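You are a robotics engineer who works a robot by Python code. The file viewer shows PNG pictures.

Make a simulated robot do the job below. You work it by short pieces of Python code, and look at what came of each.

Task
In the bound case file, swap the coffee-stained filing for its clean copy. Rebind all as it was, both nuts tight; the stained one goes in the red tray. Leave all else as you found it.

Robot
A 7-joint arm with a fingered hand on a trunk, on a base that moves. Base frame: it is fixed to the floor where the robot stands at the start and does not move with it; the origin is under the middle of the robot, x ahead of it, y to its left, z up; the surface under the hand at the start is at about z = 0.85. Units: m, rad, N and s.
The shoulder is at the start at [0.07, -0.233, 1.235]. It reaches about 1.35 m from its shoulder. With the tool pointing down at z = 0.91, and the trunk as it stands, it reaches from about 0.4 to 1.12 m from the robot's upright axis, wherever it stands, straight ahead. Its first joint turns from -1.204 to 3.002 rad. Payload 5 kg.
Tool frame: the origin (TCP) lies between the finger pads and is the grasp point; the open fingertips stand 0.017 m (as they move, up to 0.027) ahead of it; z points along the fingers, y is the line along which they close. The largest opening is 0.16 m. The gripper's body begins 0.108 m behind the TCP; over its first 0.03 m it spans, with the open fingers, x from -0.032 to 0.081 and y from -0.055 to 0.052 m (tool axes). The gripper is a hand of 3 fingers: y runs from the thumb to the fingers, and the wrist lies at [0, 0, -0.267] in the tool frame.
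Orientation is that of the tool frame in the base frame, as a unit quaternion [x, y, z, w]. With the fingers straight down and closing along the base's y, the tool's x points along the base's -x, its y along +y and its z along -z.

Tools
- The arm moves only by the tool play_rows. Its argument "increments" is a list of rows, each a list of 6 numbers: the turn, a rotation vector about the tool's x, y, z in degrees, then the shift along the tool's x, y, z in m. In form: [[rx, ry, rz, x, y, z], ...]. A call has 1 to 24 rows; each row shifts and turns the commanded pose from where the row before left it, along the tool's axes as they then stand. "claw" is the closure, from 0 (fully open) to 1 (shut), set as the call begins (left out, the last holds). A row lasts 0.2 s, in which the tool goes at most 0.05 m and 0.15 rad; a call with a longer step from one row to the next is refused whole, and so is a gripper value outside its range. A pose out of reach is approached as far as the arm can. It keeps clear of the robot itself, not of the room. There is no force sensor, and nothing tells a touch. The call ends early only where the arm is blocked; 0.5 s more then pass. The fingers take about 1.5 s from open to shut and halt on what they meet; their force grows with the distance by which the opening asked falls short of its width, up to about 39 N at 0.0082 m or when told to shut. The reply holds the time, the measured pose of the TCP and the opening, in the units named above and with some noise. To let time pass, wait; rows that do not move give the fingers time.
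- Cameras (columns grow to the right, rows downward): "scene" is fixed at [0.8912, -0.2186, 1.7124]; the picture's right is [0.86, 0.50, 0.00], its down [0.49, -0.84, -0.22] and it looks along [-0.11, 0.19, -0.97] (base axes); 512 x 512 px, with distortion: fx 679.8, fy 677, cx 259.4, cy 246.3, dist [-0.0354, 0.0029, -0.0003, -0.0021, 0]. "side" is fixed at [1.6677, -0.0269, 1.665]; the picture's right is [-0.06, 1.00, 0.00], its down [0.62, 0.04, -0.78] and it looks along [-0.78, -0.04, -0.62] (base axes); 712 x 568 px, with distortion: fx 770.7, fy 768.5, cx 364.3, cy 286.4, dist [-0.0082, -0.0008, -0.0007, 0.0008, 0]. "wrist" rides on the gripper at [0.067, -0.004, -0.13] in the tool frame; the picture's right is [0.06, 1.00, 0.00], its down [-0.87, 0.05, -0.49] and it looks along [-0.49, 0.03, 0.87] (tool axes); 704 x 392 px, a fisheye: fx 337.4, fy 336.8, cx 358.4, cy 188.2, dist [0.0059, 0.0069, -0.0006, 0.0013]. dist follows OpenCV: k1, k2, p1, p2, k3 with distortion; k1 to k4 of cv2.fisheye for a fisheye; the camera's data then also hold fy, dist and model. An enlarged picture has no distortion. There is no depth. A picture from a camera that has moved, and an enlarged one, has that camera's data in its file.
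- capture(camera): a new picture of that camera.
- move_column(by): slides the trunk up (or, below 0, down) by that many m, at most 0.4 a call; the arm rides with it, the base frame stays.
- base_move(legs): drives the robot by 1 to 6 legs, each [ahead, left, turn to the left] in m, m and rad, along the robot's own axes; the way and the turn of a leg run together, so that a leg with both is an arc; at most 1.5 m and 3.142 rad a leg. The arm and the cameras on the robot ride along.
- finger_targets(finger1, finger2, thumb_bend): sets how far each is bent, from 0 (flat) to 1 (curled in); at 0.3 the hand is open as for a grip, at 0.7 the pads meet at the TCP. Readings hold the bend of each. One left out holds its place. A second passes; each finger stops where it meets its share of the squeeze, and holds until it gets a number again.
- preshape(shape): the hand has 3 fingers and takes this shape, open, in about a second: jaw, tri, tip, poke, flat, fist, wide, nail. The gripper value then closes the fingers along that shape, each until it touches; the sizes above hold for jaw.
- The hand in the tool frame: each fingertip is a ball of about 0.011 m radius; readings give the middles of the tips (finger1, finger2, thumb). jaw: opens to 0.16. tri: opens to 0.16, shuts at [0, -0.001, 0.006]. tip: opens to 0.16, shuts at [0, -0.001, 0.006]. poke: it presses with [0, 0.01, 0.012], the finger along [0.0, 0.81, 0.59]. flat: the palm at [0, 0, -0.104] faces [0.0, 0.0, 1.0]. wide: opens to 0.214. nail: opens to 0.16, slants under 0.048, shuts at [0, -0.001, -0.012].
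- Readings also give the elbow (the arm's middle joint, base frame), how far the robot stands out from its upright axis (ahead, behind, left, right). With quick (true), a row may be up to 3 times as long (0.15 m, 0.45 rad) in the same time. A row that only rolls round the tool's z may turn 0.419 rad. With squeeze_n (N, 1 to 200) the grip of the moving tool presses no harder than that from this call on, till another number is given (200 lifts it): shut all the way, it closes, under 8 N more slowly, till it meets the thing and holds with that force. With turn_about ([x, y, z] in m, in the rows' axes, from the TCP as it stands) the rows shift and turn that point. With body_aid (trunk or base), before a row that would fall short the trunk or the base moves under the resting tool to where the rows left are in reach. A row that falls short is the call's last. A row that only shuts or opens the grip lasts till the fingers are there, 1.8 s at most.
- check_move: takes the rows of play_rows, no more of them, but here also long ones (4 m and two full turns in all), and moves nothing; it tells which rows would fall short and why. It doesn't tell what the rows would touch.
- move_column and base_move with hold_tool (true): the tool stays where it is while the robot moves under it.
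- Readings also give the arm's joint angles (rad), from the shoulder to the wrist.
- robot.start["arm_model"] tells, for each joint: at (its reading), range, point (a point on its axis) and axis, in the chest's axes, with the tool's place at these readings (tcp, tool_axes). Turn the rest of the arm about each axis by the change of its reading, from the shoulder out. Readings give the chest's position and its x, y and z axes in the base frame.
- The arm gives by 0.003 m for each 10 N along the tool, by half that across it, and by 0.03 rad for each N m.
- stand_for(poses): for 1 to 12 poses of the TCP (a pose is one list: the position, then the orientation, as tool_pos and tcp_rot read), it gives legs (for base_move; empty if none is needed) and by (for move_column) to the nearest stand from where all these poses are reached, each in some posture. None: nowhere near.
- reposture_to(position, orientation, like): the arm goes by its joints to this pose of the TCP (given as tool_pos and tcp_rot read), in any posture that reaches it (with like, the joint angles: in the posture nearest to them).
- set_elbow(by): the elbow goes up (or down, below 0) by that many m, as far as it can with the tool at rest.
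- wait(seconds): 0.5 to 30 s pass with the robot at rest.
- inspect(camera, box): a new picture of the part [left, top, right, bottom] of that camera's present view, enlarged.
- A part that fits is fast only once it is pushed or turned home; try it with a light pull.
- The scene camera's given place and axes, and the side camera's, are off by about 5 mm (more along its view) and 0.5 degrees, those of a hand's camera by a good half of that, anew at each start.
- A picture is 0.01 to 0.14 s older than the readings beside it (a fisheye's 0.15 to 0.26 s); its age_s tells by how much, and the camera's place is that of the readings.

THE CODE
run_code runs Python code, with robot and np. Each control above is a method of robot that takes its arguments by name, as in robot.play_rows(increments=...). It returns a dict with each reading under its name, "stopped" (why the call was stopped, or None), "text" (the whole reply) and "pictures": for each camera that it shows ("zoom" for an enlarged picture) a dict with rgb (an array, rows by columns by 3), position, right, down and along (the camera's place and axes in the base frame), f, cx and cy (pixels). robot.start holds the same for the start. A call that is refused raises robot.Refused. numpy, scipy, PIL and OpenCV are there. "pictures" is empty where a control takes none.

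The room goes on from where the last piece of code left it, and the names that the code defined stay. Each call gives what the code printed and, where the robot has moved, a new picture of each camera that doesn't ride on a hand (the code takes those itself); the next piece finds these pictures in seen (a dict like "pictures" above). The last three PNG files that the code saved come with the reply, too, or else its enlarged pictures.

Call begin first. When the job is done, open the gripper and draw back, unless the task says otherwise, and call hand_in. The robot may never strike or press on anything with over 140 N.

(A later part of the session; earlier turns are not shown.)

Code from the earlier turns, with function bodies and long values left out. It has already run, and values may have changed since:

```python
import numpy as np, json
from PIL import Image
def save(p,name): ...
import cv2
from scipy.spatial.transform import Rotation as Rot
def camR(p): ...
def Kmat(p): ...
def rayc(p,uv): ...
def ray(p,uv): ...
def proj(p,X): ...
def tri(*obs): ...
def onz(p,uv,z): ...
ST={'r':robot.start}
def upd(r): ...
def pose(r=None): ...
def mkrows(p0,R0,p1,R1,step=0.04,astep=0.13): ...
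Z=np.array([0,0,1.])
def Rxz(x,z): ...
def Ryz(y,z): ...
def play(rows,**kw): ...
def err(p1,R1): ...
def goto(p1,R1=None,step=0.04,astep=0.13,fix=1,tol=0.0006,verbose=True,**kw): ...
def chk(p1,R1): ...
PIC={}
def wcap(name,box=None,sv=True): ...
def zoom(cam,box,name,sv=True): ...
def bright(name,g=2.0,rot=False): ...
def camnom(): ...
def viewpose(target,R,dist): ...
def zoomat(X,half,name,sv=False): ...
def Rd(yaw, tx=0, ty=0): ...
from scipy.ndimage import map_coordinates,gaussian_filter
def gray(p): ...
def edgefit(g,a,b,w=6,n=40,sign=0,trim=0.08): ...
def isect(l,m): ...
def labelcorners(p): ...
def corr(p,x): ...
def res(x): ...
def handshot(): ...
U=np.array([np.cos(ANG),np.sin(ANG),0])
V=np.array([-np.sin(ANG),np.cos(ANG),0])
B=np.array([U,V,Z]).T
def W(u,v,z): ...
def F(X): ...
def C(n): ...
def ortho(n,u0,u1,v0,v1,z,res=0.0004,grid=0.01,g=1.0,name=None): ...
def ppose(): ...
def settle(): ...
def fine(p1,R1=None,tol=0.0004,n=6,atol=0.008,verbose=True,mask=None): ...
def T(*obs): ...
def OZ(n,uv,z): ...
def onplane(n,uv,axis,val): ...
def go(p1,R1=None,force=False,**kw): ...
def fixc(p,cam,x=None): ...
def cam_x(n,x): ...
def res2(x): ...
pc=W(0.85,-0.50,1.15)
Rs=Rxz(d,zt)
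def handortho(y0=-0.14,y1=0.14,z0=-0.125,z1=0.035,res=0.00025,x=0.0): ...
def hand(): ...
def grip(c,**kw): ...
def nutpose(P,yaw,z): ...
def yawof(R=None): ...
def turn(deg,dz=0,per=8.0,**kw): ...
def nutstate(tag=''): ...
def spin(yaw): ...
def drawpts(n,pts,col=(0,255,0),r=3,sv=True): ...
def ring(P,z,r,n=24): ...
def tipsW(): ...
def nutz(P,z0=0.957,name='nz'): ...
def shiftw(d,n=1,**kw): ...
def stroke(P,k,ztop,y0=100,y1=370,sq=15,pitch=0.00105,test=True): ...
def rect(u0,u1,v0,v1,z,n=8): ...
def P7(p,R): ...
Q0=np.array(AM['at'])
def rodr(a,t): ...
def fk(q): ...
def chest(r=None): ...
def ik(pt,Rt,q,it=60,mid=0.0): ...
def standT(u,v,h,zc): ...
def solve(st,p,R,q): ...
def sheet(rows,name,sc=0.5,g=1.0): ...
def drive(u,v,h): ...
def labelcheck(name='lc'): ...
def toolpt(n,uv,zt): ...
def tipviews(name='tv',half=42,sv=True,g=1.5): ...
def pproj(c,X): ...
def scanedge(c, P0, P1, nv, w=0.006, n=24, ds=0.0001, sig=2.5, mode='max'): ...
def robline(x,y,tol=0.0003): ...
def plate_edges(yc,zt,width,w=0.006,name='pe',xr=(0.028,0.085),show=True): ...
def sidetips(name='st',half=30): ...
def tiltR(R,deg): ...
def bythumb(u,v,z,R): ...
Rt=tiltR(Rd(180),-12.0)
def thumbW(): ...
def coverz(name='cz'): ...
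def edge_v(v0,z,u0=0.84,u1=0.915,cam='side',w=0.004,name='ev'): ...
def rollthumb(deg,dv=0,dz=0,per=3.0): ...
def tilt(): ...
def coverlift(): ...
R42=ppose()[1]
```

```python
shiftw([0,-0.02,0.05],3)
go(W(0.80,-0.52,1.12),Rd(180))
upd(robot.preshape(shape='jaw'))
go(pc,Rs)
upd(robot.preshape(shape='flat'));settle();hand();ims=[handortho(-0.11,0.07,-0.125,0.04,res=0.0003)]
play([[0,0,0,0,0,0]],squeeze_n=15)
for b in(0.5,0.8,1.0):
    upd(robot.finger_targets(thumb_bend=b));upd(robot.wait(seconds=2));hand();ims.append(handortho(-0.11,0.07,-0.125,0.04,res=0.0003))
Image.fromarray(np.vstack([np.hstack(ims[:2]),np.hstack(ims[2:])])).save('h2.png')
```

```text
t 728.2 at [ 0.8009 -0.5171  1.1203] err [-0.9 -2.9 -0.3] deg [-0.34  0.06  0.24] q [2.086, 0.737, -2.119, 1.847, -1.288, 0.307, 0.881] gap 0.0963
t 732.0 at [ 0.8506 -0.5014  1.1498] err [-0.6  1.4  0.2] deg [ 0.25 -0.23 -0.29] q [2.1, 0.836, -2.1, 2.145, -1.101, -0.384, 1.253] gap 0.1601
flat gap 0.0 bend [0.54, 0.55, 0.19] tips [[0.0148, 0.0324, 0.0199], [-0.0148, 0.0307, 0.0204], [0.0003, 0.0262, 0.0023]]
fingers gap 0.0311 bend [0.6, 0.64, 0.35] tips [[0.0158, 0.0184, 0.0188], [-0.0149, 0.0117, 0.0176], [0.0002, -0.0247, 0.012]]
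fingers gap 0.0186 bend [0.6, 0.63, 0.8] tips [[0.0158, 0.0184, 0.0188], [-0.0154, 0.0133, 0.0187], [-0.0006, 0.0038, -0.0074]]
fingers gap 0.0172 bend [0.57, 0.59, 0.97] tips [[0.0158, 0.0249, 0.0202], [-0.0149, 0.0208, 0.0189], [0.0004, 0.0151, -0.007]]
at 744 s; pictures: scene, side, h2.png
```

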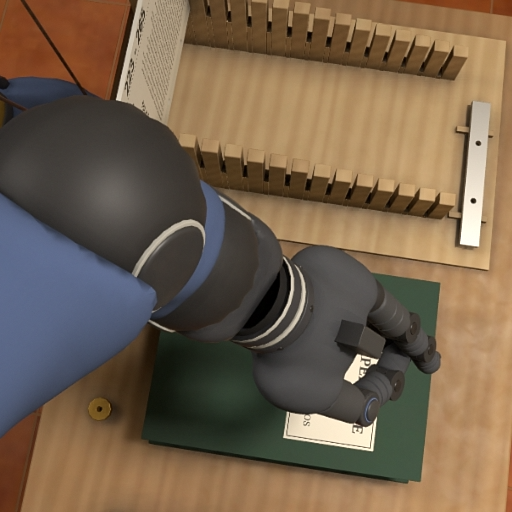

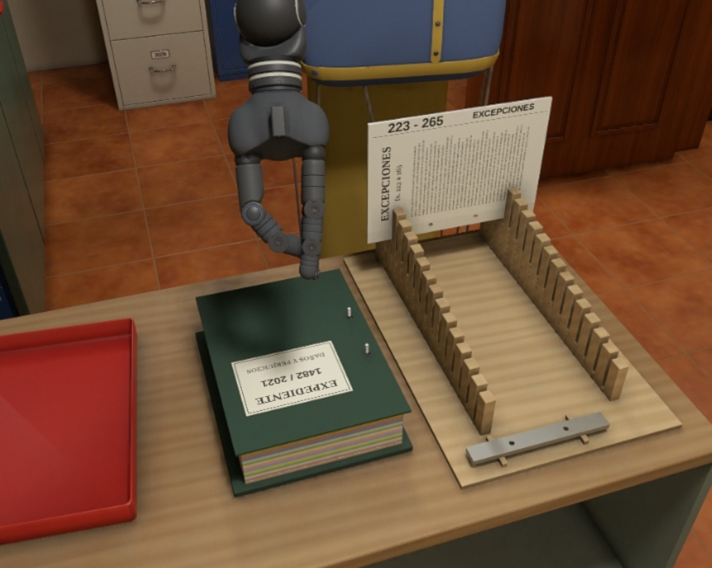

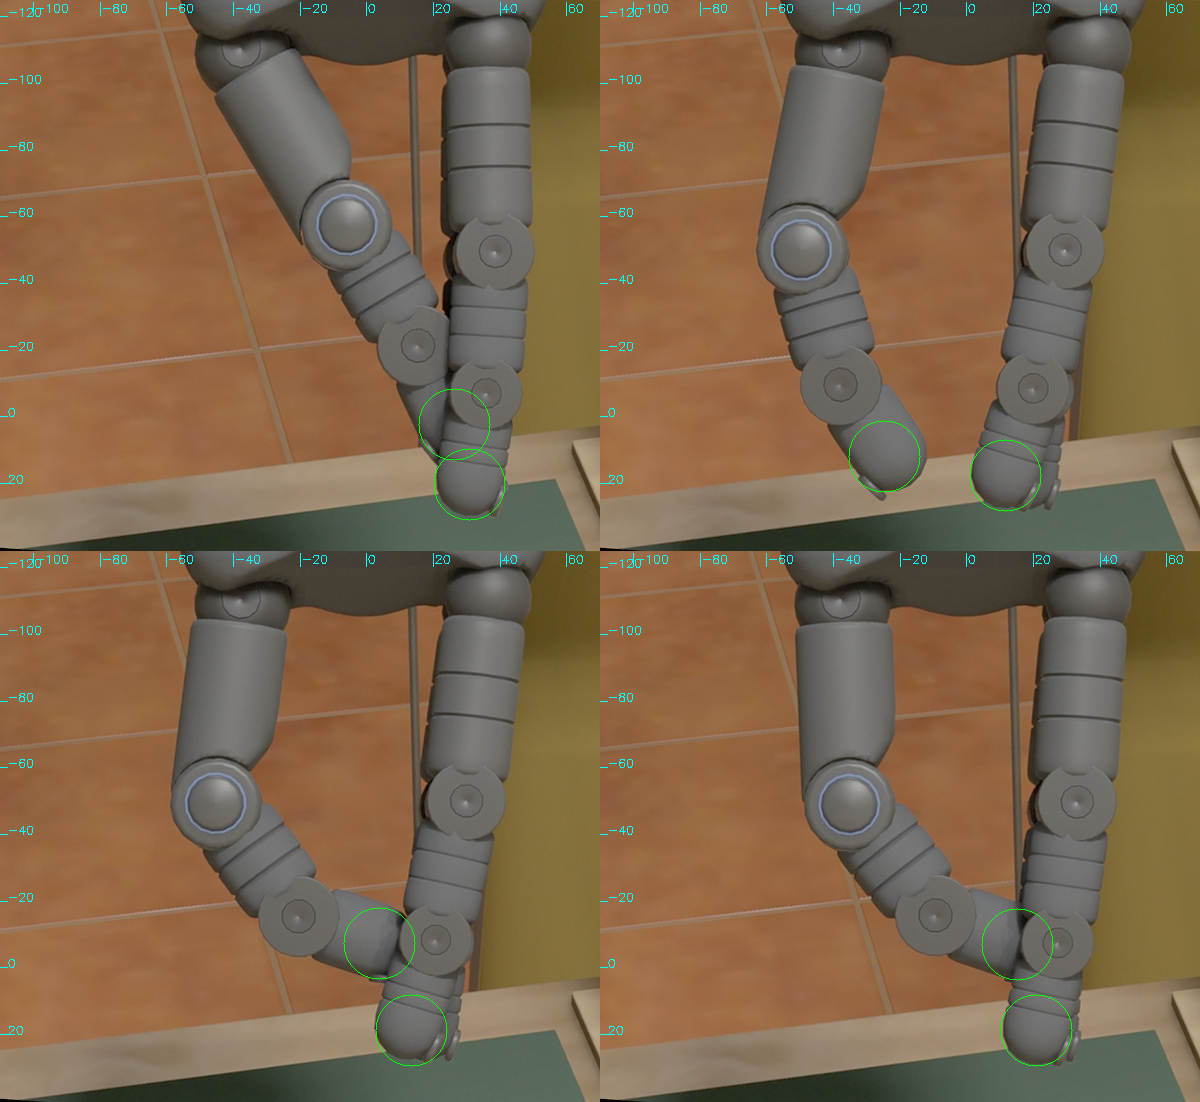

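```python
ims=[]
for b in(0.3,0.0):
    upd(robot.finger_targets(thumb_bend=b));upd(robot.wait(seconds=2));hand()
ims.append(handortho(-0.11,0.07,-0.125,0.04,res=0.0003))
upd(robot.preshape(shape='flat'));settle();hand()
upd(robot.finger_targets(thumb_bend=0.2));upd(robot.wait(seconds=2));hand();ims.append(handortho(-0.11,0.07,-0.125,0.04,res=0.0003))
upd(robot.preshape(shape='flat'));settle();hand()
grip(0.0);grip(0.5);ims.append(handortho(-0.11,0.07,-0.125,0.04,res=0.0003));grip(1.0)
upd(robot.preshape(shape='poke'));settle();hand();ims.append(handortho(-0.11,0.07,-0.125,0.04,res=0.0003))
Image.fromarray(np.vstack([np.hstack(ims[:2]),np.hstack(ims[2:])])).save('h2.png')
```

```text
fingers gap 0.1029 bend [0.6, 0.64, 0.3] tips [[0.0145, 0.0187, 0.0189], [-0.0149, 0.0122, 0.0181], [0.0006, -0.0969, 0.0026]]
fingers gap 0.1319 bend [0.6, 0.64, 0.25] tips [[0.0145, 0.0187, 0.0189], [-0.0149, 0.0122, 0.0181], [0.0001, -0.1215, -0.015]]
flat gap 0.0001 bend [0.58, 0.57, 0.19] tips [[0.0151, 0.0272, 0.0191], [-0.0148, 0.0259, 0.0187], [0.0003, 0.0215, 0.005]]
fingers gap 0.1019 bend [0.61, 0.64, 0.19] tips [[0.0157, 0.0171, 0.0191], [-0.0153, 0.0124, 0.0168], [0.0001, -0.0977, 0.0034]]
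flat gap 0.0005 bend [0.56, 0.56, 0.19] tips [[0.0153, 0.0276, 0.0199], [-0.0145, 0.0281, 0.02], [0.0002, 0.0219, 0.0042]]
flat gap 0.0005 bend [0.56, 0.57, 0.19] tips [[0.0154, 0.0272, 0.0202], [-0.0149, 0.0266, 0.0201], [0.0005, 0.021, 0.0045]]
flat gap 0.0005 bend [0.55, 0.57, 0.19] tips [[0.0154, 0.0272, 0.0202], [-0.0151, 0.027, 0.0204], [0.0005, 0.021, 0.0045]]
flat gap 0.0005 bend [0.55, 0.57, 0.19] tips [[0.0154, 0.0272, 0.0202], [-0.0151, 0.027, 0.0204], [0.0005, 0.021, 0.0045]]
poke gap 0.0005 bend [0.71, 0.72, 1.0] tips [[0.0149, 0.0235, -0.0222], [-0.0142, 0.0236, -0.0223], [-0.0003, 0.0304, -0.0173]]
at 766 s; pictures: scene, side, h2.png
```

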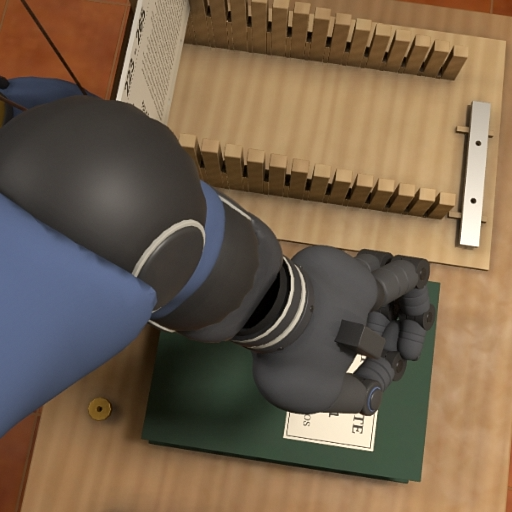

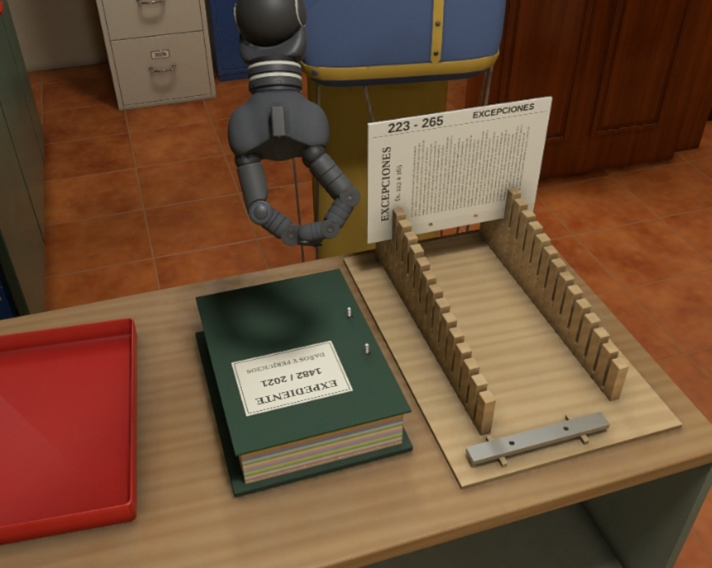

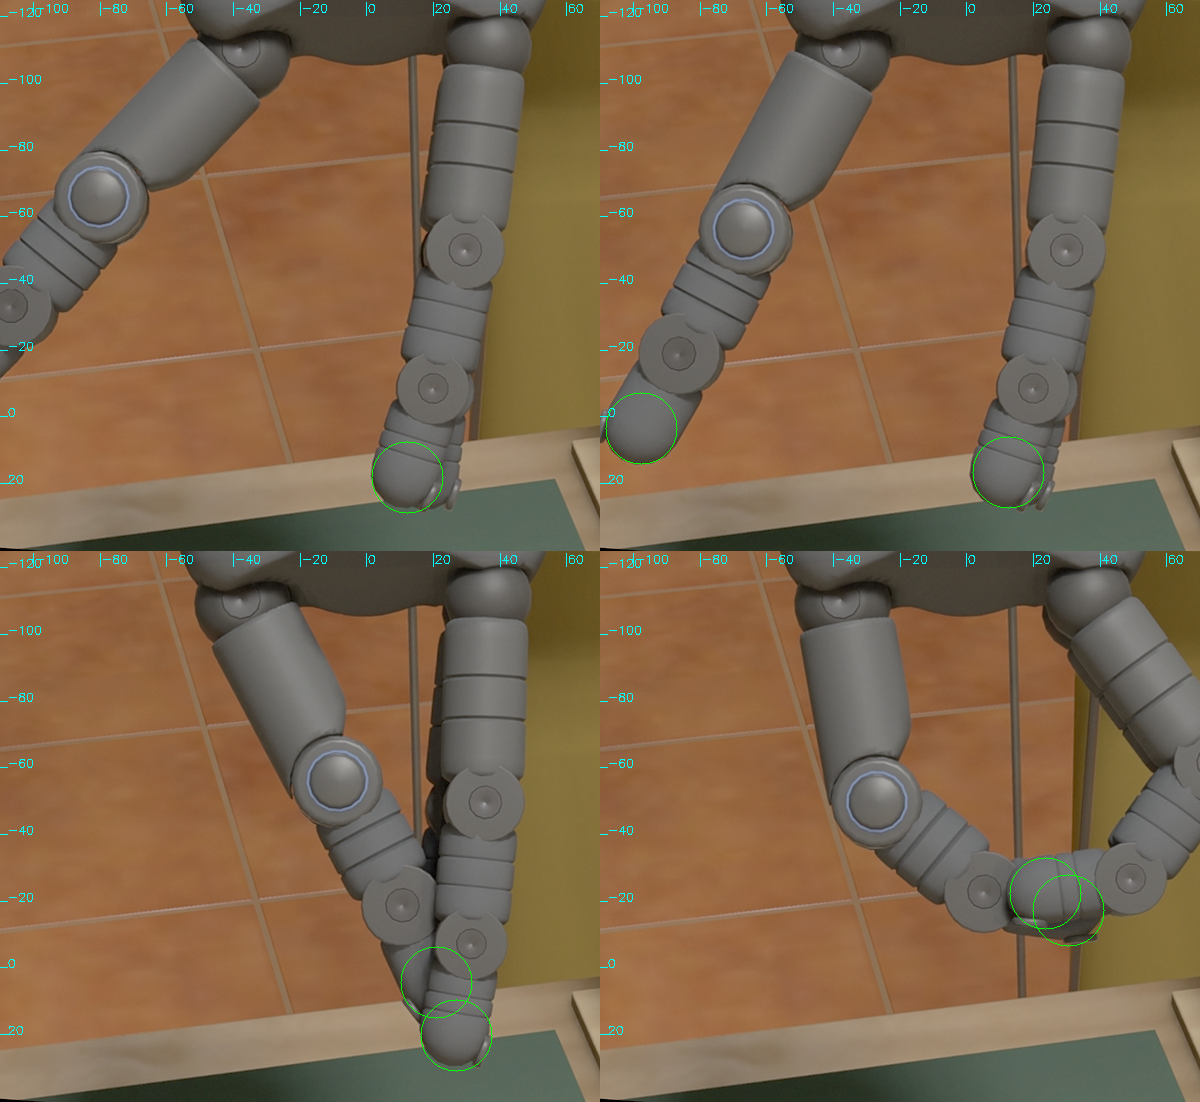

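```python
def Rp(pitch,roll=0.0):
    # pointing to +V, pitched down by pitch (deg), fingers underneath; roll about tool z
    g=np.radians(pitch);z=np.cos(g)*V-np.sin(g)*Z
    return Rxz(U,z)@Rot.from_euler('z',roll,degrees=True).as_matrix()
FT=np.array([0,0.015,0.0185])
qn=np.array(ST['r']['joint angles']);qa=np.array([1.75,0.9,-2.0,1.8,-1.0,0.3,-2.3])
for (u,v,h,zc) in[(0.1045,-0.104,-10,1.38),(0.1045,-0.104,-10,1.25),(0.1,-0.25,0,1.3),(0.0,-0.2,-10,1.3)]:
    st=standT(u,v,h,zc);print(u,v,h,zc);q=qa
    for nm,tip,R in[('p60',W(0.7745,-0.603,0.92),Rp(60)),('p35',W(0.7745,-0.603,0.935),Rp(35)),('p12',W(0.7745,-0.6,0.935),Rp(12)),('p12in',W(0.7745,-0.48,0.92),Rp(12)),('p5up',W(0.7745,-0.48,0.98),Rp(3)),('rack5',W(0.69,-0.17,1.02),Rd(270)),('rack13',W(0.89,-0.17,0.97),Rd(270)),('copy',W(0.57,-0.17,1.04),Rd(270))]:
        q,e,m,P=solve(st,tip-R@FT,R,q if nm[0]=='p' else Q0);print('  ',nm,'e %.4f m %.2f'%(e,m),np.round(q,2),'elbow',np.round(P[3],2),'wrist',np.round(P[4],2))
```

```text
0.1045 -0.104 -10 1.38
   p60 e 0.0000 m 0.36 [ 1.74  1.   -2.1   1.61 -0.94  0.56 -2.64] elbow [ 0.37 -0.85  1.42] wrist [ 0.75 -0.73  1.27]
   p35 e 0.0000 m 0.34 [ 1.67  1.03 -2.16  1.43 -0.68  1.04 -2.66] elbow [ 0.36 -0.85  1.39] wrist [ 0.74 -0.83  1.2 ]
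   p12 e 0.0000 m 0.56 [ 1.39  1.02 -2.01  1.25 -0.3   1.42 -2.44] elbow [ 0.36 -0.85  1.31] wrist [ 0.71 -0.88  1.08]
   p12in e 0.0000 m 0.63 [ 1.31  1.01 -1.89  1.44 -0.27  1.19 -2.37] elbow [ 0.36 -0.85  1.29] wrist [ 0.71 -0.78  1.06]
   p5up e 0.0000 m 0.71 [ 1.21  1.05 -1.73  1.45 -0.18  1.3  -2.24] elbow [ 0.33 -0.85  1.27] wrist [ 0.7  -0.79  1.07]
   rack5 e 0.0000 m 0.45 [ 2.03  0.24 -2.1   2.06 -1.01  0.21  0.02] elbow [ 0.61 -0.53  1.61] wrist [ 0.69 -0.17  1.4 ]
   rack13 e 0.0000 m 0.41 [ 1.87  0.12 -2.14  1.52 -1.05  0.33 -0.35] elbow [ 0.65 -0.47  1.53] wrist [ 0.88 -0.16  1.34]
   copy e 0.0000 m 0.18 [ 2.09  0.26 -2.05  2.33 -0.99  0.15  0.25] elbow [ 0.59 -0.54  1.64] wrist [ 0.57 -0.17  1.42]
0.1045 -0.104 -10 1.25
   p60 e 0.0000 m 0.40 [ 1.96  1.02 -2.14  1.66 -1.06  0.65 -2.6 ] elbow [ 0.35 -0.85  1.36] wrist [ 0.74 -0.73  1.26]
   p35 e 0.0000 m 0.37 [ 1.86  1.08 -2.14  1.51 -0.85  1.07 -2.63] elbow [ 0.33 -0.86  1.32] wrist [ 0.73 -0.82  1.2 ]
   p12 e 0.0000 m 0.57 [ 1.57  1.11 -1.98  1.38 -0.49  1.4  -2.43] elbow [ 0.32 -0.87  1.24] wrist [ 0.71 -0.88  1.08]
   p12in e 0.0000 m 0.69 [ 1.41  1.11 -1.77  1.58 -0.43  1.17 -2.32] elbow [ 0.32 -0.87  1.2 ] wrist [ 0.71 -0.78  1.06]
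   p5up e 0.0000 m 0.75 [ 1.29  1.14 -1.59  1.59 -0.3   1.26 -2.15] elbow [ 0.3  -0.87  1.18] wrist [ 0.7  -0.79  1.06]
   rack5 e 0.0000 m 0.45 [ 2.24  0.26 -2.07  2.07 -1.    0.44  0.02] elbow [ 0.54 -0.53  1.58] wrist [ 0.67 -0.17  1.39]
   rack13 e 0.0000 m 0.41 [ 2.06  0.12 -2.15  1.55 -1.06  0.5  -0.33] elbow [ 0.62 -0.46  1.5 ] wrist [ 0.86 -0.16  1.34]
   copy e 0.0000 m 0.19 [ 2.31  0.32 -1.97  2.32 -0.98  0.42  0.25] elbow [ 0.51 -0.55  1.61] wrist [ 0.55 -0.18  1.41]
0.1 -0.25 0 1.3
   p60 e 0.0000 m 0.46 [ 1.82  1.19 -1.99  1.9  -1.    0.42 -2.36] elbow [ 0.4  -0.99  1.35] wrist [ 0.75 -0.75  1.26]
   p35 e 0.0000 m 0.57 [ 1.63  1.3  -1.9   1.78 -0.75  0.79 -2.44] elbow [ 0.35 -1.01  1.3 ] wrist [ 0.73 -0.85  1.19]
   p12 e 0.0000 m 0.72 [ 1.34  1.3  -1.79  1.66 -0.3   1.12 -2.29] elbow [ 0.34 -1.01  1.25] wrist [ 0.71 -0.9   1.07]
   p12in e 0.0000 m 0.73 [ 1.25  1.22 -1.73  1.78 -0.22  0.91 -2.21] elbow [ 0.38 -1.    1.23] wrist [ 0.71 -0.8   1.05]
   p5up e 0.0000 m 0.72 [ 1.17  1.25 -1.62  1.79 -0.05  1.   -2.06] elbow [ 0.36 -1.    1.22] wrist [ 0.7  -0.81  1.05]
   rack5 e 0.0000 m 0.47 [ 2.15  0.19 -2.06  2.02 -0.99  0.37  0.23] elbow [ 0.64 -0.55  1.6 ] wrist [ 0.67 -0.18  1.39]
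   rack13 e 0.0000 m 0.41 [ 1.99  0.11 -2.15  1.53 -1.06  0.44 -0.16] elbow [ 0.69 -0.51  1.51] wrist [ 0.87 -0.16  1.34]
   copy e 0.0000 m 0.25 [ 2.22  0.18 -1.96  2.26 -0.96  0.34  0.48] elbow [ 0.62 -0.55  1.63] wrist [ 0.56 -0.18  1.41]
0.0 -0.2 -10 1.3
   p60 e 0.0000 m 0.50 [ 1.81  0.8  -2.07  1.51 -0.94  0.63 -2.49] elbow [ 0.36 -0.88  1.38] wrist [ 0.74 -0.73  1.26]
   p35 e 0.0000 m 0.51 [ 1.67  0.88 -2.01  1.38 -0.7   1.01 -2.49] elbow [ 0.33 -0.91  1.33] wrist [ 0.73 -0.83  1.19]
   p12 e 0.0000 m 0.65 [ 1.41  0.9  -1.82  1.24 -0.42  1.32 -2.35] elbow [ 0.32 -0.91  1.23] wrist [ 0.71 -0.89  1.08]
   p12in e 0.0000 m 0.73 [ 1.32  0.86 -1.71  1.4  -0.38  1.11 -2.27] elbow [ 0.33 -0.9   1.2 ] wrist [ 0.71 -0.79  1.06]
   p5up e 0.0000 m 0.82 [ 1.24  0.89 -1.56  1.41 -0.29  1.19 -2.16] elbow [ 0.31 -0.91  1.18] wrist [ 0.7  -0.8   1.06]
   rack5 e 0.0000 m 0.45 [ 2.11  0.05 -2.08  1.74 -1.01  0.46 -0.06] elbow [ 0.51 -0.52  1.58] wrist [ 0.66 -0.17  1.39]
   rack13 e 0.0000 m 0.26 [ 1.91 -0.14 -2.18  1.09 -1.12  0.6  -0.48] elbow [ 0.56 -0.42  1.46] wrist [ 0.86 -0.15  1.33]
   copy e 0.0000 m 0.49 [ 2.19  0.1  -2.01  2.03 -0.97  0.4   0.16] elbow [ 0.48 -0.54  1.62] wrist [ 0.55 -0.18  1.41]
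at 766 s; pictures: none, as the robot has not moved
```

```python
upd(robot.preshape(shape='jaw'))
go(W(0.80,-0.45,1.15),Rd(180));go(W(0.80,-0.42,1.15),Rd(270))
upd(robot.move_column(by=-0.10,hold_tool=True));settle();print(ST['r']['chest position'])
R=Rd(270,0,20)
go(viewpose(W(0.775,-0.269,0.96),R,0.3),R);zoomat(W(0.775,-0.269,0.96),185,'k1');print(F(ST['r']['elbow']))
go(viewpose(W(0.775,-0.071,0.96),R,0.3),R);zoomat(W(0.775,-0.071,0.96),185,'k2');print(F(ST['r']['elbow']))
def tooth(k): return 0.5963+0.02572*(k-1),1.004-0.00615*(k-1)
RK=dict(u1=0.5963,pitch=0.02572,z1=1.004,step=0.00615,tw=0.0195,v=(-0.269,-0.071),tv=0.016)
def toothpts(RK,row):
    P=[]
    for k in range(1,15):
        u=RK['u1']+RK['pitch']*(k-1);z=RK['z1']-RK['step']*(k-1)
        P+=[W(u+a*RK['tw']/2,RK['v'][row]+b*RK['tv']/2,z) for a in(-1,1) for b in(-1,1)]
    return np.array(P)
a=drawpts('k1',toothpts(RK,0),r=1,sv=False);b=drawpts('k2',toothpts(RK,1),r=1,sv=False)
im=np.vstack([cv2.resize(x[270:450],None,fx=2,fy=2,interpolation=cv2.INTER_CUBIC) for x in(a,b)]);Image.fromarray(im).save('kk.png')
```

```text
t 769.0 at [ 0.799  -0.4499  1.1482] err [ 1.  -0.1  1.8] deg [0.16 0.2  0.01] q [2.108, 0.661, -2.072, 1.888, -1.293, 0.337, 0.997] gap 0.1598
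t 772.4 at [ 0.8006 -0.4199  1.1497] err [-0.6 -0.1  0.3] deg [-0.41 -0.    0.34] q [2.18, 0.583, -2.18, 1.902, -1.173, 0.391, -0.496] gap 0.1598
[0.1423, -0.0627, 1.2867]
t 777.3 at [ 0.7806 -0.2967  1.1116] err [-0.6 -2.7 -0.8] deg [ 0.45  0.17 -0.38] q [2.304, 0.175, -2.178, 1.899, -1.319, 0.478, -0.267] gap 0.1598
[ 0.5468 -0.4844  1.6419]
t 780.0 at [ 0.7793 -0.1036  1.1103] err [0.7 2.2 0.5] deg [ 0.08  0.1  -0.17] q [2.334, -0.14, -2.133, 1.733, -1.218, 0.651, -0.098] gap 0.1598
[ 0.5603 -0.3064  1.651 ]
at 780 s; pictures: scene, side, kk.png
```

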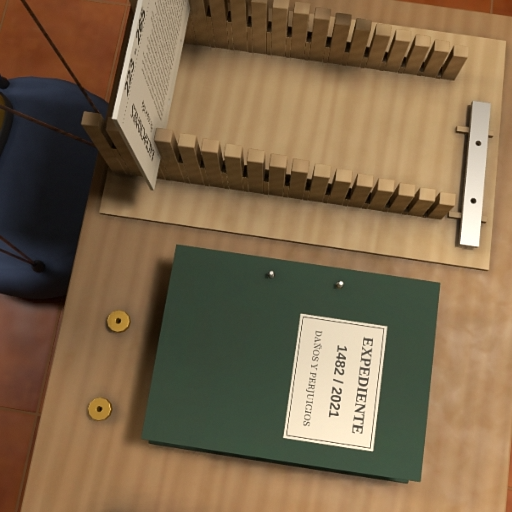

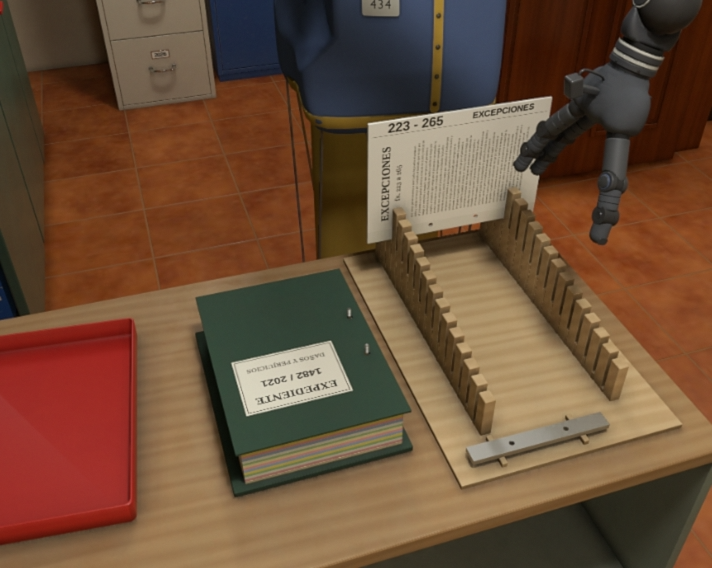

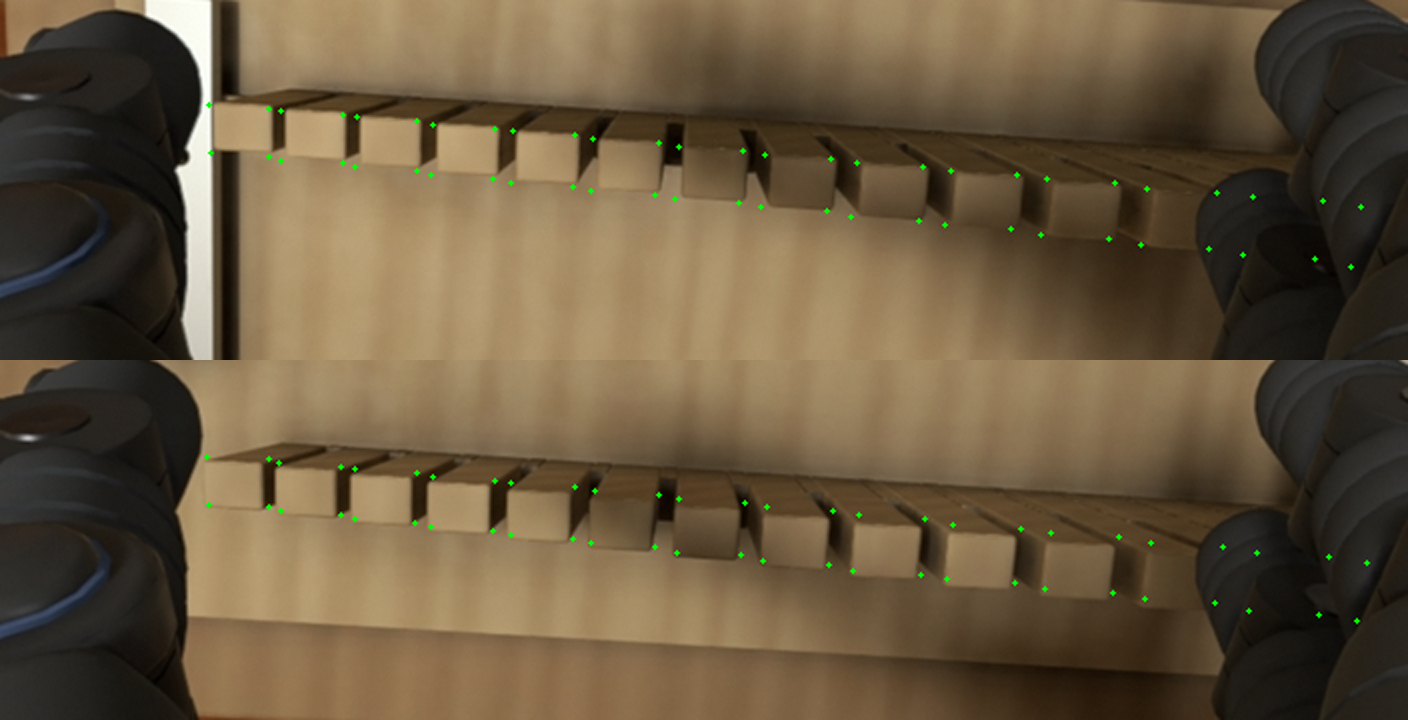

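```python
go(W(0.80,-0.30,1.15),Rd(270));go(W(0.78,-0.50,1.15),Rd(315));go(W(0.7745,-0.56,1.10),Rp(70))
def spatula(b=0.3):
    upd(robot.preshape(shape='flat'));upd(robot.finger_targets(thumb_bend=b));upd(robot.wait(seconds=2));hand()
spatula()
def ftips():
    t=np.array(ST['r']['fingertips']);p,R=ppose();return np.array([F(p+R@x) for x in t])
def fmid():
    t=np.array(ST['r']['fingertips']);m=(t[0]+t[1])/2;m[0]=0;return m
def bytips(u,v,z,R,ft=None): return W(u,v,z)-R@(FT if ft is None else ft)
t=np.array(ST['r']['fingertips']);ROLL=-np.degrees(np.arctan2(t[0,1]-t[1,1],0.03));print(ROLL)
R=Rp(21,ROLL)
go(bytips(0.7745,-0.64,0.99,R),R);print(F(ST['r']['elbow']));hand()
go(bytips(0.7745,-0.615,0.915,R),R,step=0.02,f=True);print(ftips());hand()
wcap('w1');zoom('side',[60,250,300,440],'g3')
```

```text
t 782.7 at [ 0.7993 -0.3016  1.149 ] err [0.7 1.6 1. ] deg [0.   0.   0.09] q [2.367, 0.374, -2.211, 1.888, -1.056, 0.597, -0.305] gap 0.1598
t 785.2 at [ 0.7809 -0.4992  1.1495] err [-0.9 -0.8  0.5] deg [-0.29  0.19  0.01] q [2.393, 0.649, -2.299, 1.88, -1.216, 0.543, -1.438] gap 0.1598
t 787.6 at [ 0.7726 -0.5606  1.0993] err [1.9 0.6 0.7] deg [-0.06 -0.03  0.02] q [2.241, 0.923, -2.206, 1.798, -1.173, 0.627, -2.424] gap 0.1598
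fingers gap 0.0993 bend [0.61, 0.6, 0.3] tips [[0.0154, 0.0165, 0.0187], [-0.0153, 0.02, 0.019], [-0.0005, -0.0959, 0.004]]
6.654425046006595
t 794.9 at [ 0.7785 -0.6533  1.0088] err [-2.2  1.3  1.7] deg [ 0.13 -0.31  0.33] q [1.772, 1.108, -2.082, 1.391, -0.824, 1.316, -2.559] gap 0.1014
[ 0.3248 -0.8747  1.32  ]
fingers gap 0.1014 bend [0.61, 0.6, 0.3] tips [[0.0154, 0.0165, 0.0187], [-0.0153, 0.02, 0.019], [-0.0001, -0.0974, 0.0025]]
t 802.5 at [ 0.7756 -0.6268  0.9348] err [ 0.7 -0.1  0.7] deg [-0.    0.18  0.06] n 5 q [1.62, 1.094, -2.021, 1.398, -0.716, 1.255, -2.538] gap 0.1014
[[ 0.789  -0.6159  0.9112]
 [ 0.7581 -0.6155  0.911 ]
 [ 0.7865 -0.5898  1.0243]]
fingers gap 0.1014 bend [0.61, 0.6, 0.3] tips [[0.0154, 0.0165, 0.0187], [-0.0153, 0.02, 0.019], [-0.0001, -0.0974, 0.0025]]
at 803 s; pictures: scene, side, w1.png, g3.png
```

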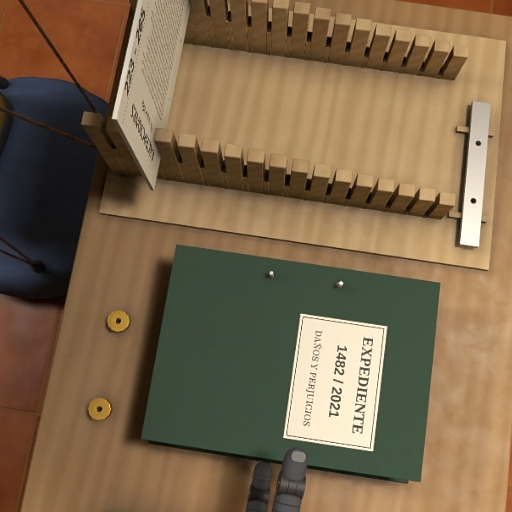

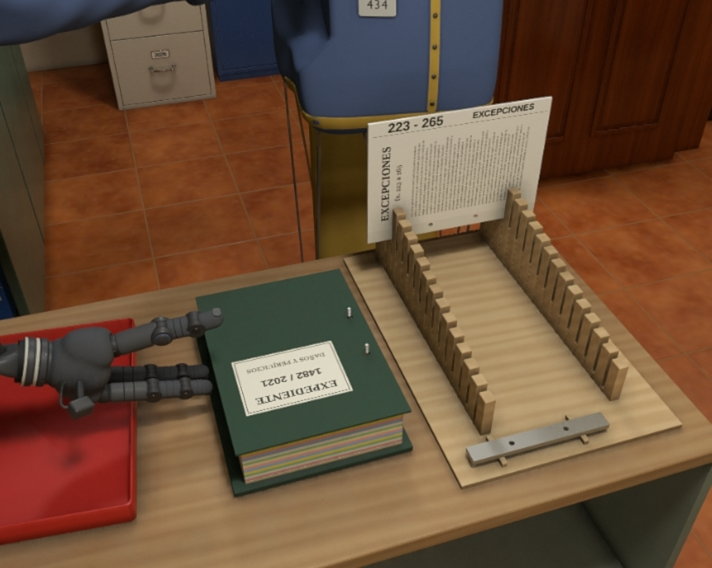

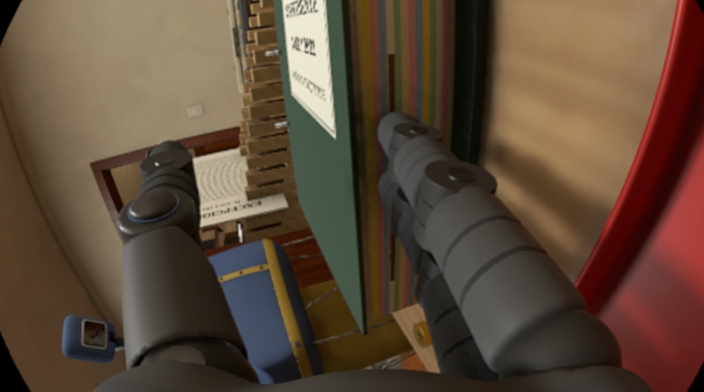

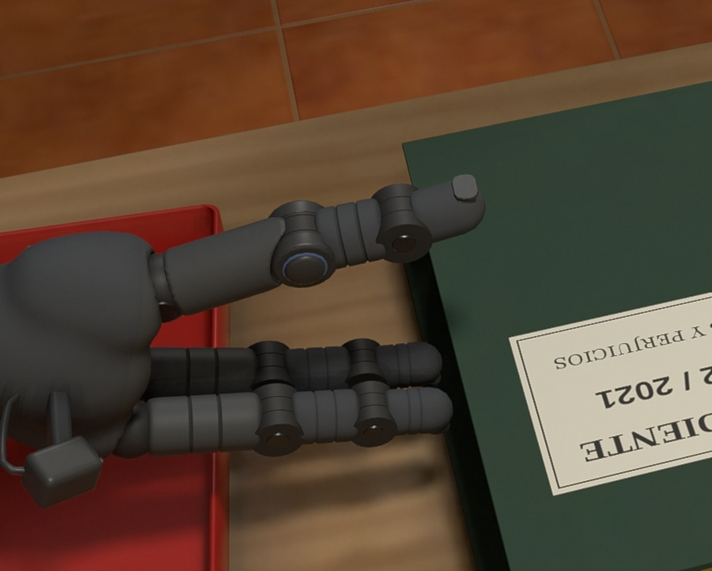

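```python
def layers(name='ly',u=0.835,v=-0.5915,half=75,z0=0.858,z1=0.94,ztop=0.9):
    zoomat(W(u,v,ztop),half,name);c=C(name)
    us=np.arange(u-0.03,u+0.03,0.00015);zs=np.arange(z1,z0,-0.00015);uu,zz=np.meshgrid(us,zs)
    q=pproj(c,np.stack([uu,np.full_like(uu,v),zz],-1).reshape(-1,3)@B.T).reshape(*uu.shape,2).astype(np.float32)
    im=cv2.remap(np.asarray(c['rgb']),q[...,0],q[...,1],cv2.INTER_CUBIC);im=np.clip((im/255.)**0.6*1.25*255,0,255).astype(np.uint8)
    for z in np.arange(np.ceil(z0/0.005),z1/0.005)*0.005:cv2.putText(im,'-%d'%round(z*1e3),(0,int((z1-z)/0.00015)+4),0,0.4,(0,255,255),1)
    Image.fromarray(im).save(name+'.png');return im
a=layers()
```

```text
at 803 s; pictures: ly.png
```

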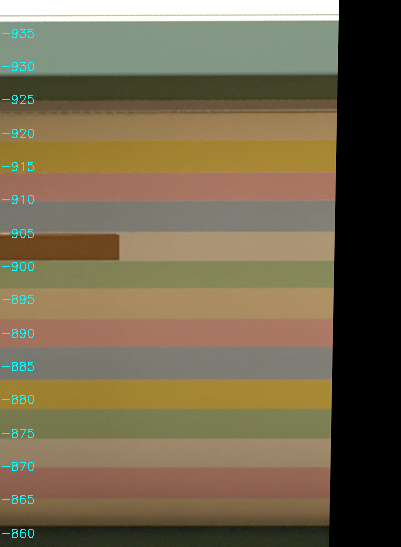

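```python
def tipc(): return ftips()[:2].mean(0)
def tipto(u,v,z,n=None,step=0.006,verbose=True):
    d=np.array([u,v,z])-tipc();n=n or int(np.ceil(np.linalg.norm(d)/step));shiftw(d,min(n,24))
    if verbose:print('tips',np.round(ftips()[:2],4).tolist(),'tool y',[t[1] for t in ST['r']['fingertips']])
tipto(0.7745,-0.6038,0.914)
tipto(0.7745,-0.603,0.935,step=0.004)
wcap('w1',[230,20,480,270])
tipto(0.7745,-0.596,0.9435,step=0.003)
tipto(0.7745,-0.580,0.9435,step=0.004)
wcap('w2');zoom('side',[100,250,430,500],'g3')
```

```text
tips [[0.7909, -0.6035, 0.9154], [0.76, -0.6031, 0.9153]] tool y [0.0165, 0.02, -0.0974]
tips [[0.7901, -0.6029, 0.9338], [0.7597, -0.603, 0.9325]] tool y [0.0165, 0.0212, -0.0974]
tips [[0.7891, -0.5972, 0.943], [0.7586, -0.5973, 0.9417]] tool y [0.0165, 0.0212, -0.0974]
tips [[0.7898, -0.5796, 0.9437], [0.7597, -0.5783, 0.9446]] tool y [0.0177, 0.0198, -0.0974]
at 809 s; pictures: scene, side, w1.png, w2.png, g3.png
```

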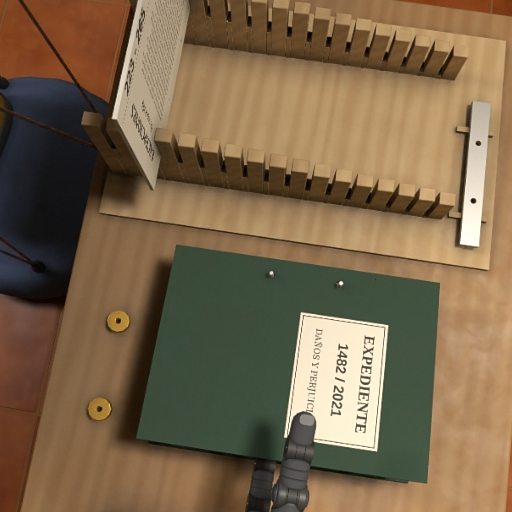

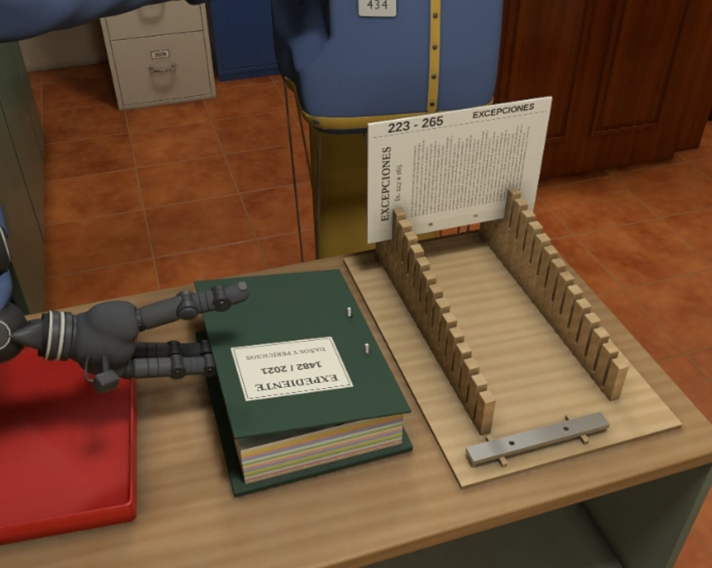

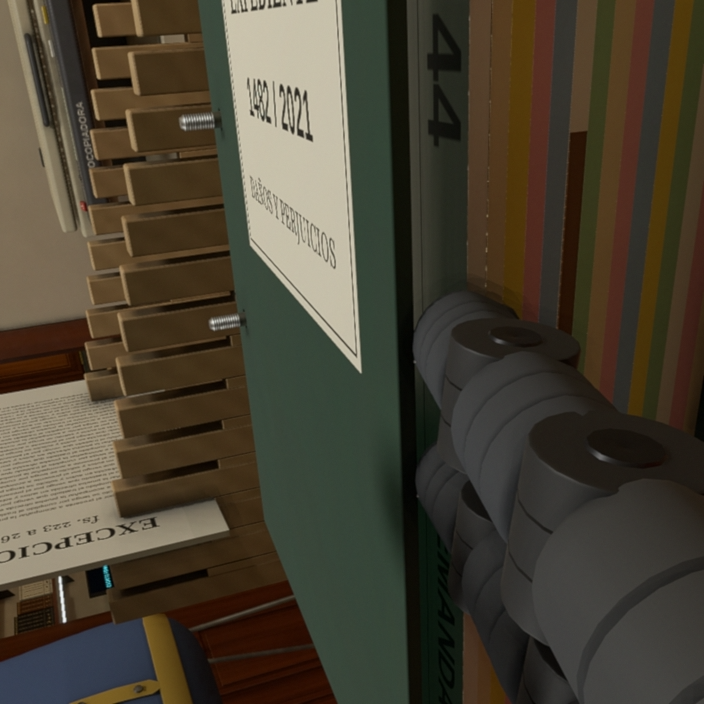

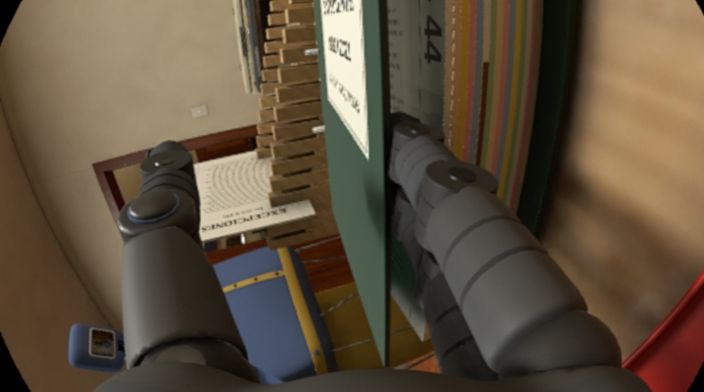

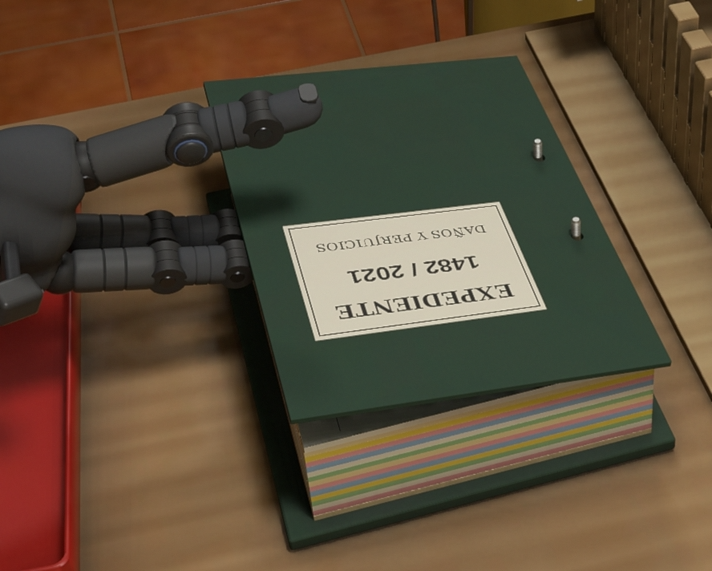

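```python
tipto(0.7745,-0.535,0.9435,step=0.008)
tipto(0.7745,-0.490,0.9435,step=0.008)
play([[0,0,0,0,0,0]],squeeze_n=15)
upd(robot.finger_targets(thumb_bend=1.0));upd(robot.wait(seconds=2.5));hand();print(ftips())
wcap('w2');zoom('side',[100,250,430,500],'g3')
```

```text
tips [[0.7888, -0.5361, 0.944], [0.7587, -0.5347, 0.945]] tool y [0.0177, 0.0198, -0.0974]
tips [[0.7887, -0.4903, 0.943], [0.7587, -0.489, 0.943]] tool y [0.0168, 0.0198, -0.0974]
fingers gap 0.0141 bend [0.6, 0.59, 0.72] tips [[0.0141, 0.0184, 0.0188], [-0.0156, 0.0223, 0.0185], [0.0007, -0.0009, 0.0033]]
[[ 0.7889 -0.4902  0.9444]
 [ 0.7589 -0.4905  0.9439]
 [ 0.7776 -0.4977  0.969 ]]
at 818 s; pictures: scene, side, w2.png, g3.png
```

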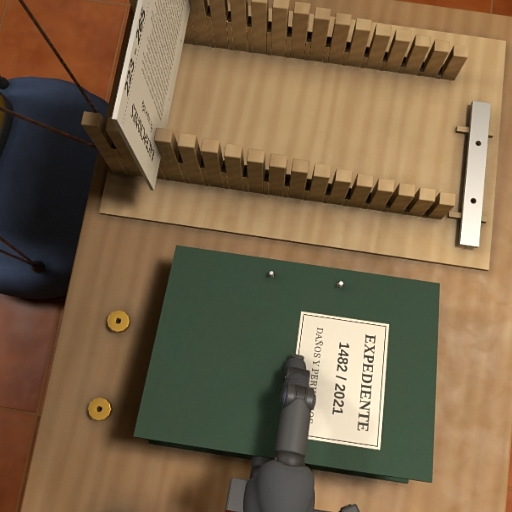

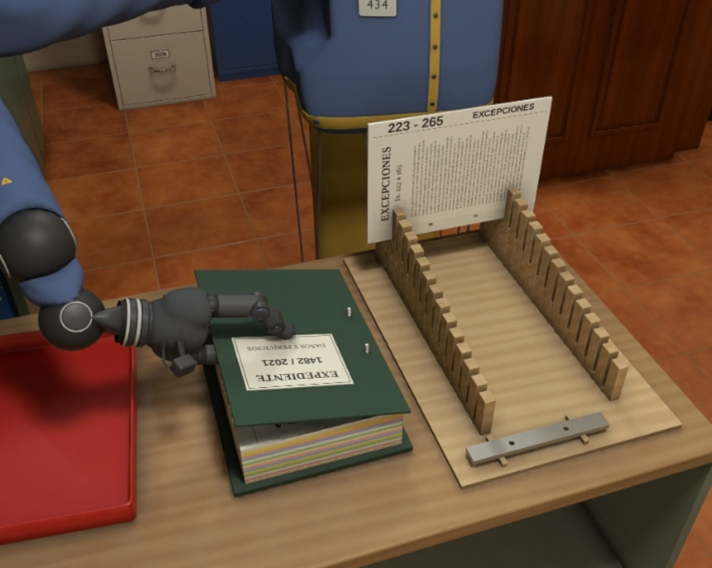

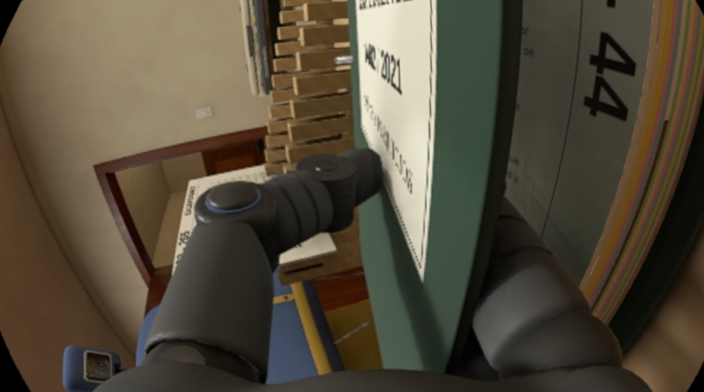

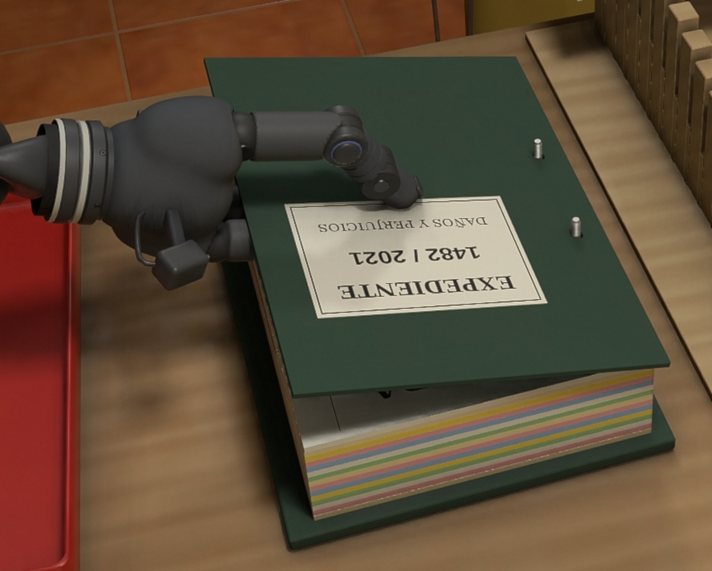

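```python
play([[0,0,0,0,0,0]],squeeze_n=28)
upd(robot.finger_targets(thumb_bend=1.0));upd(robot.wait(seconds=1.5));hand();print(ftips())
def pivot(Xw,drot,dpos,n):
    # rotate by drot (UVZ rotvec, deg) about world point Xw (UVZ) while shifting it by dpos, in n rows
    p,R=ppose();a=R.T@(W(*Xw)-p);dR=Rot.from_rotvec(np.radians(W(*drot))/n).as_matrix();rows=[]
    for i in range(n):
        rows.append([float(x) for x in list(R.T@W(*drot)/n)+list(R.T@W(*dpos)/n)]);R=dR@R
    r=play(rows,turn_about=[float(x) for x in a]);settle();return r
def pitch(): return round(float(-np.degrees(np.arcsin(ppose()[1][2,2]))),2)
pivot((0.7745,-0.3956,0.935),(4,0,0),(0,0,0.010),6);print(pitch(),ftips());hand()
zoom('side',[170,250,430,470],'g2')
pivot((0.7745,-0.3956,0.945),(6,0,0),(0,0,0.018),8);print(pitch(),ftips());hand()
zoom('side',[170,230,430,450],'g3')
```

```text
fingers gap 0.0159 bend [0.61, 0.59, 0.75] tips [[0.0141, 0.0184, 0.0188], [-0.0153, 0.0212, 0.0194], [-0.0009, -0.0012, 0.0002]]
[[ 0.7878 -0.4897  0.9427]
 [ 0.7582 -0.489   0.9428]
 [ 0.7749 -0.5     0.9688]]
16.97 [[ 0.7885 -0.4914  0.9424]
 [ 0.7585 -0.4907  0.9424]
 [ 0.7752 -0.5097  0.97  ]]
fingers gap 0.0196 bend [0.59, 0.58, 0.79] tips [[0.0152, 0.0211, 0.0191], [-0.0146, 0.0243, 0.0197], [-0.0003, 0.0017, -0.0065]]
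11.36 [[ 0.7871 -0.4902  0.9464]
 [ 0.7564 -0.488   0.9489]
 [ 0.7749 -0.5169  0.9737]]
fingers gap 0.0262 bend [0.58, 0.57, 0.76] tips [[0.0148, 0.0241, 0.0188], [-0.016, 0.0249, 0.0204], [0.0002, 0.0042, -0.0128]]
at 825 s; pictures: scene, side, g2.png, g3.png
```

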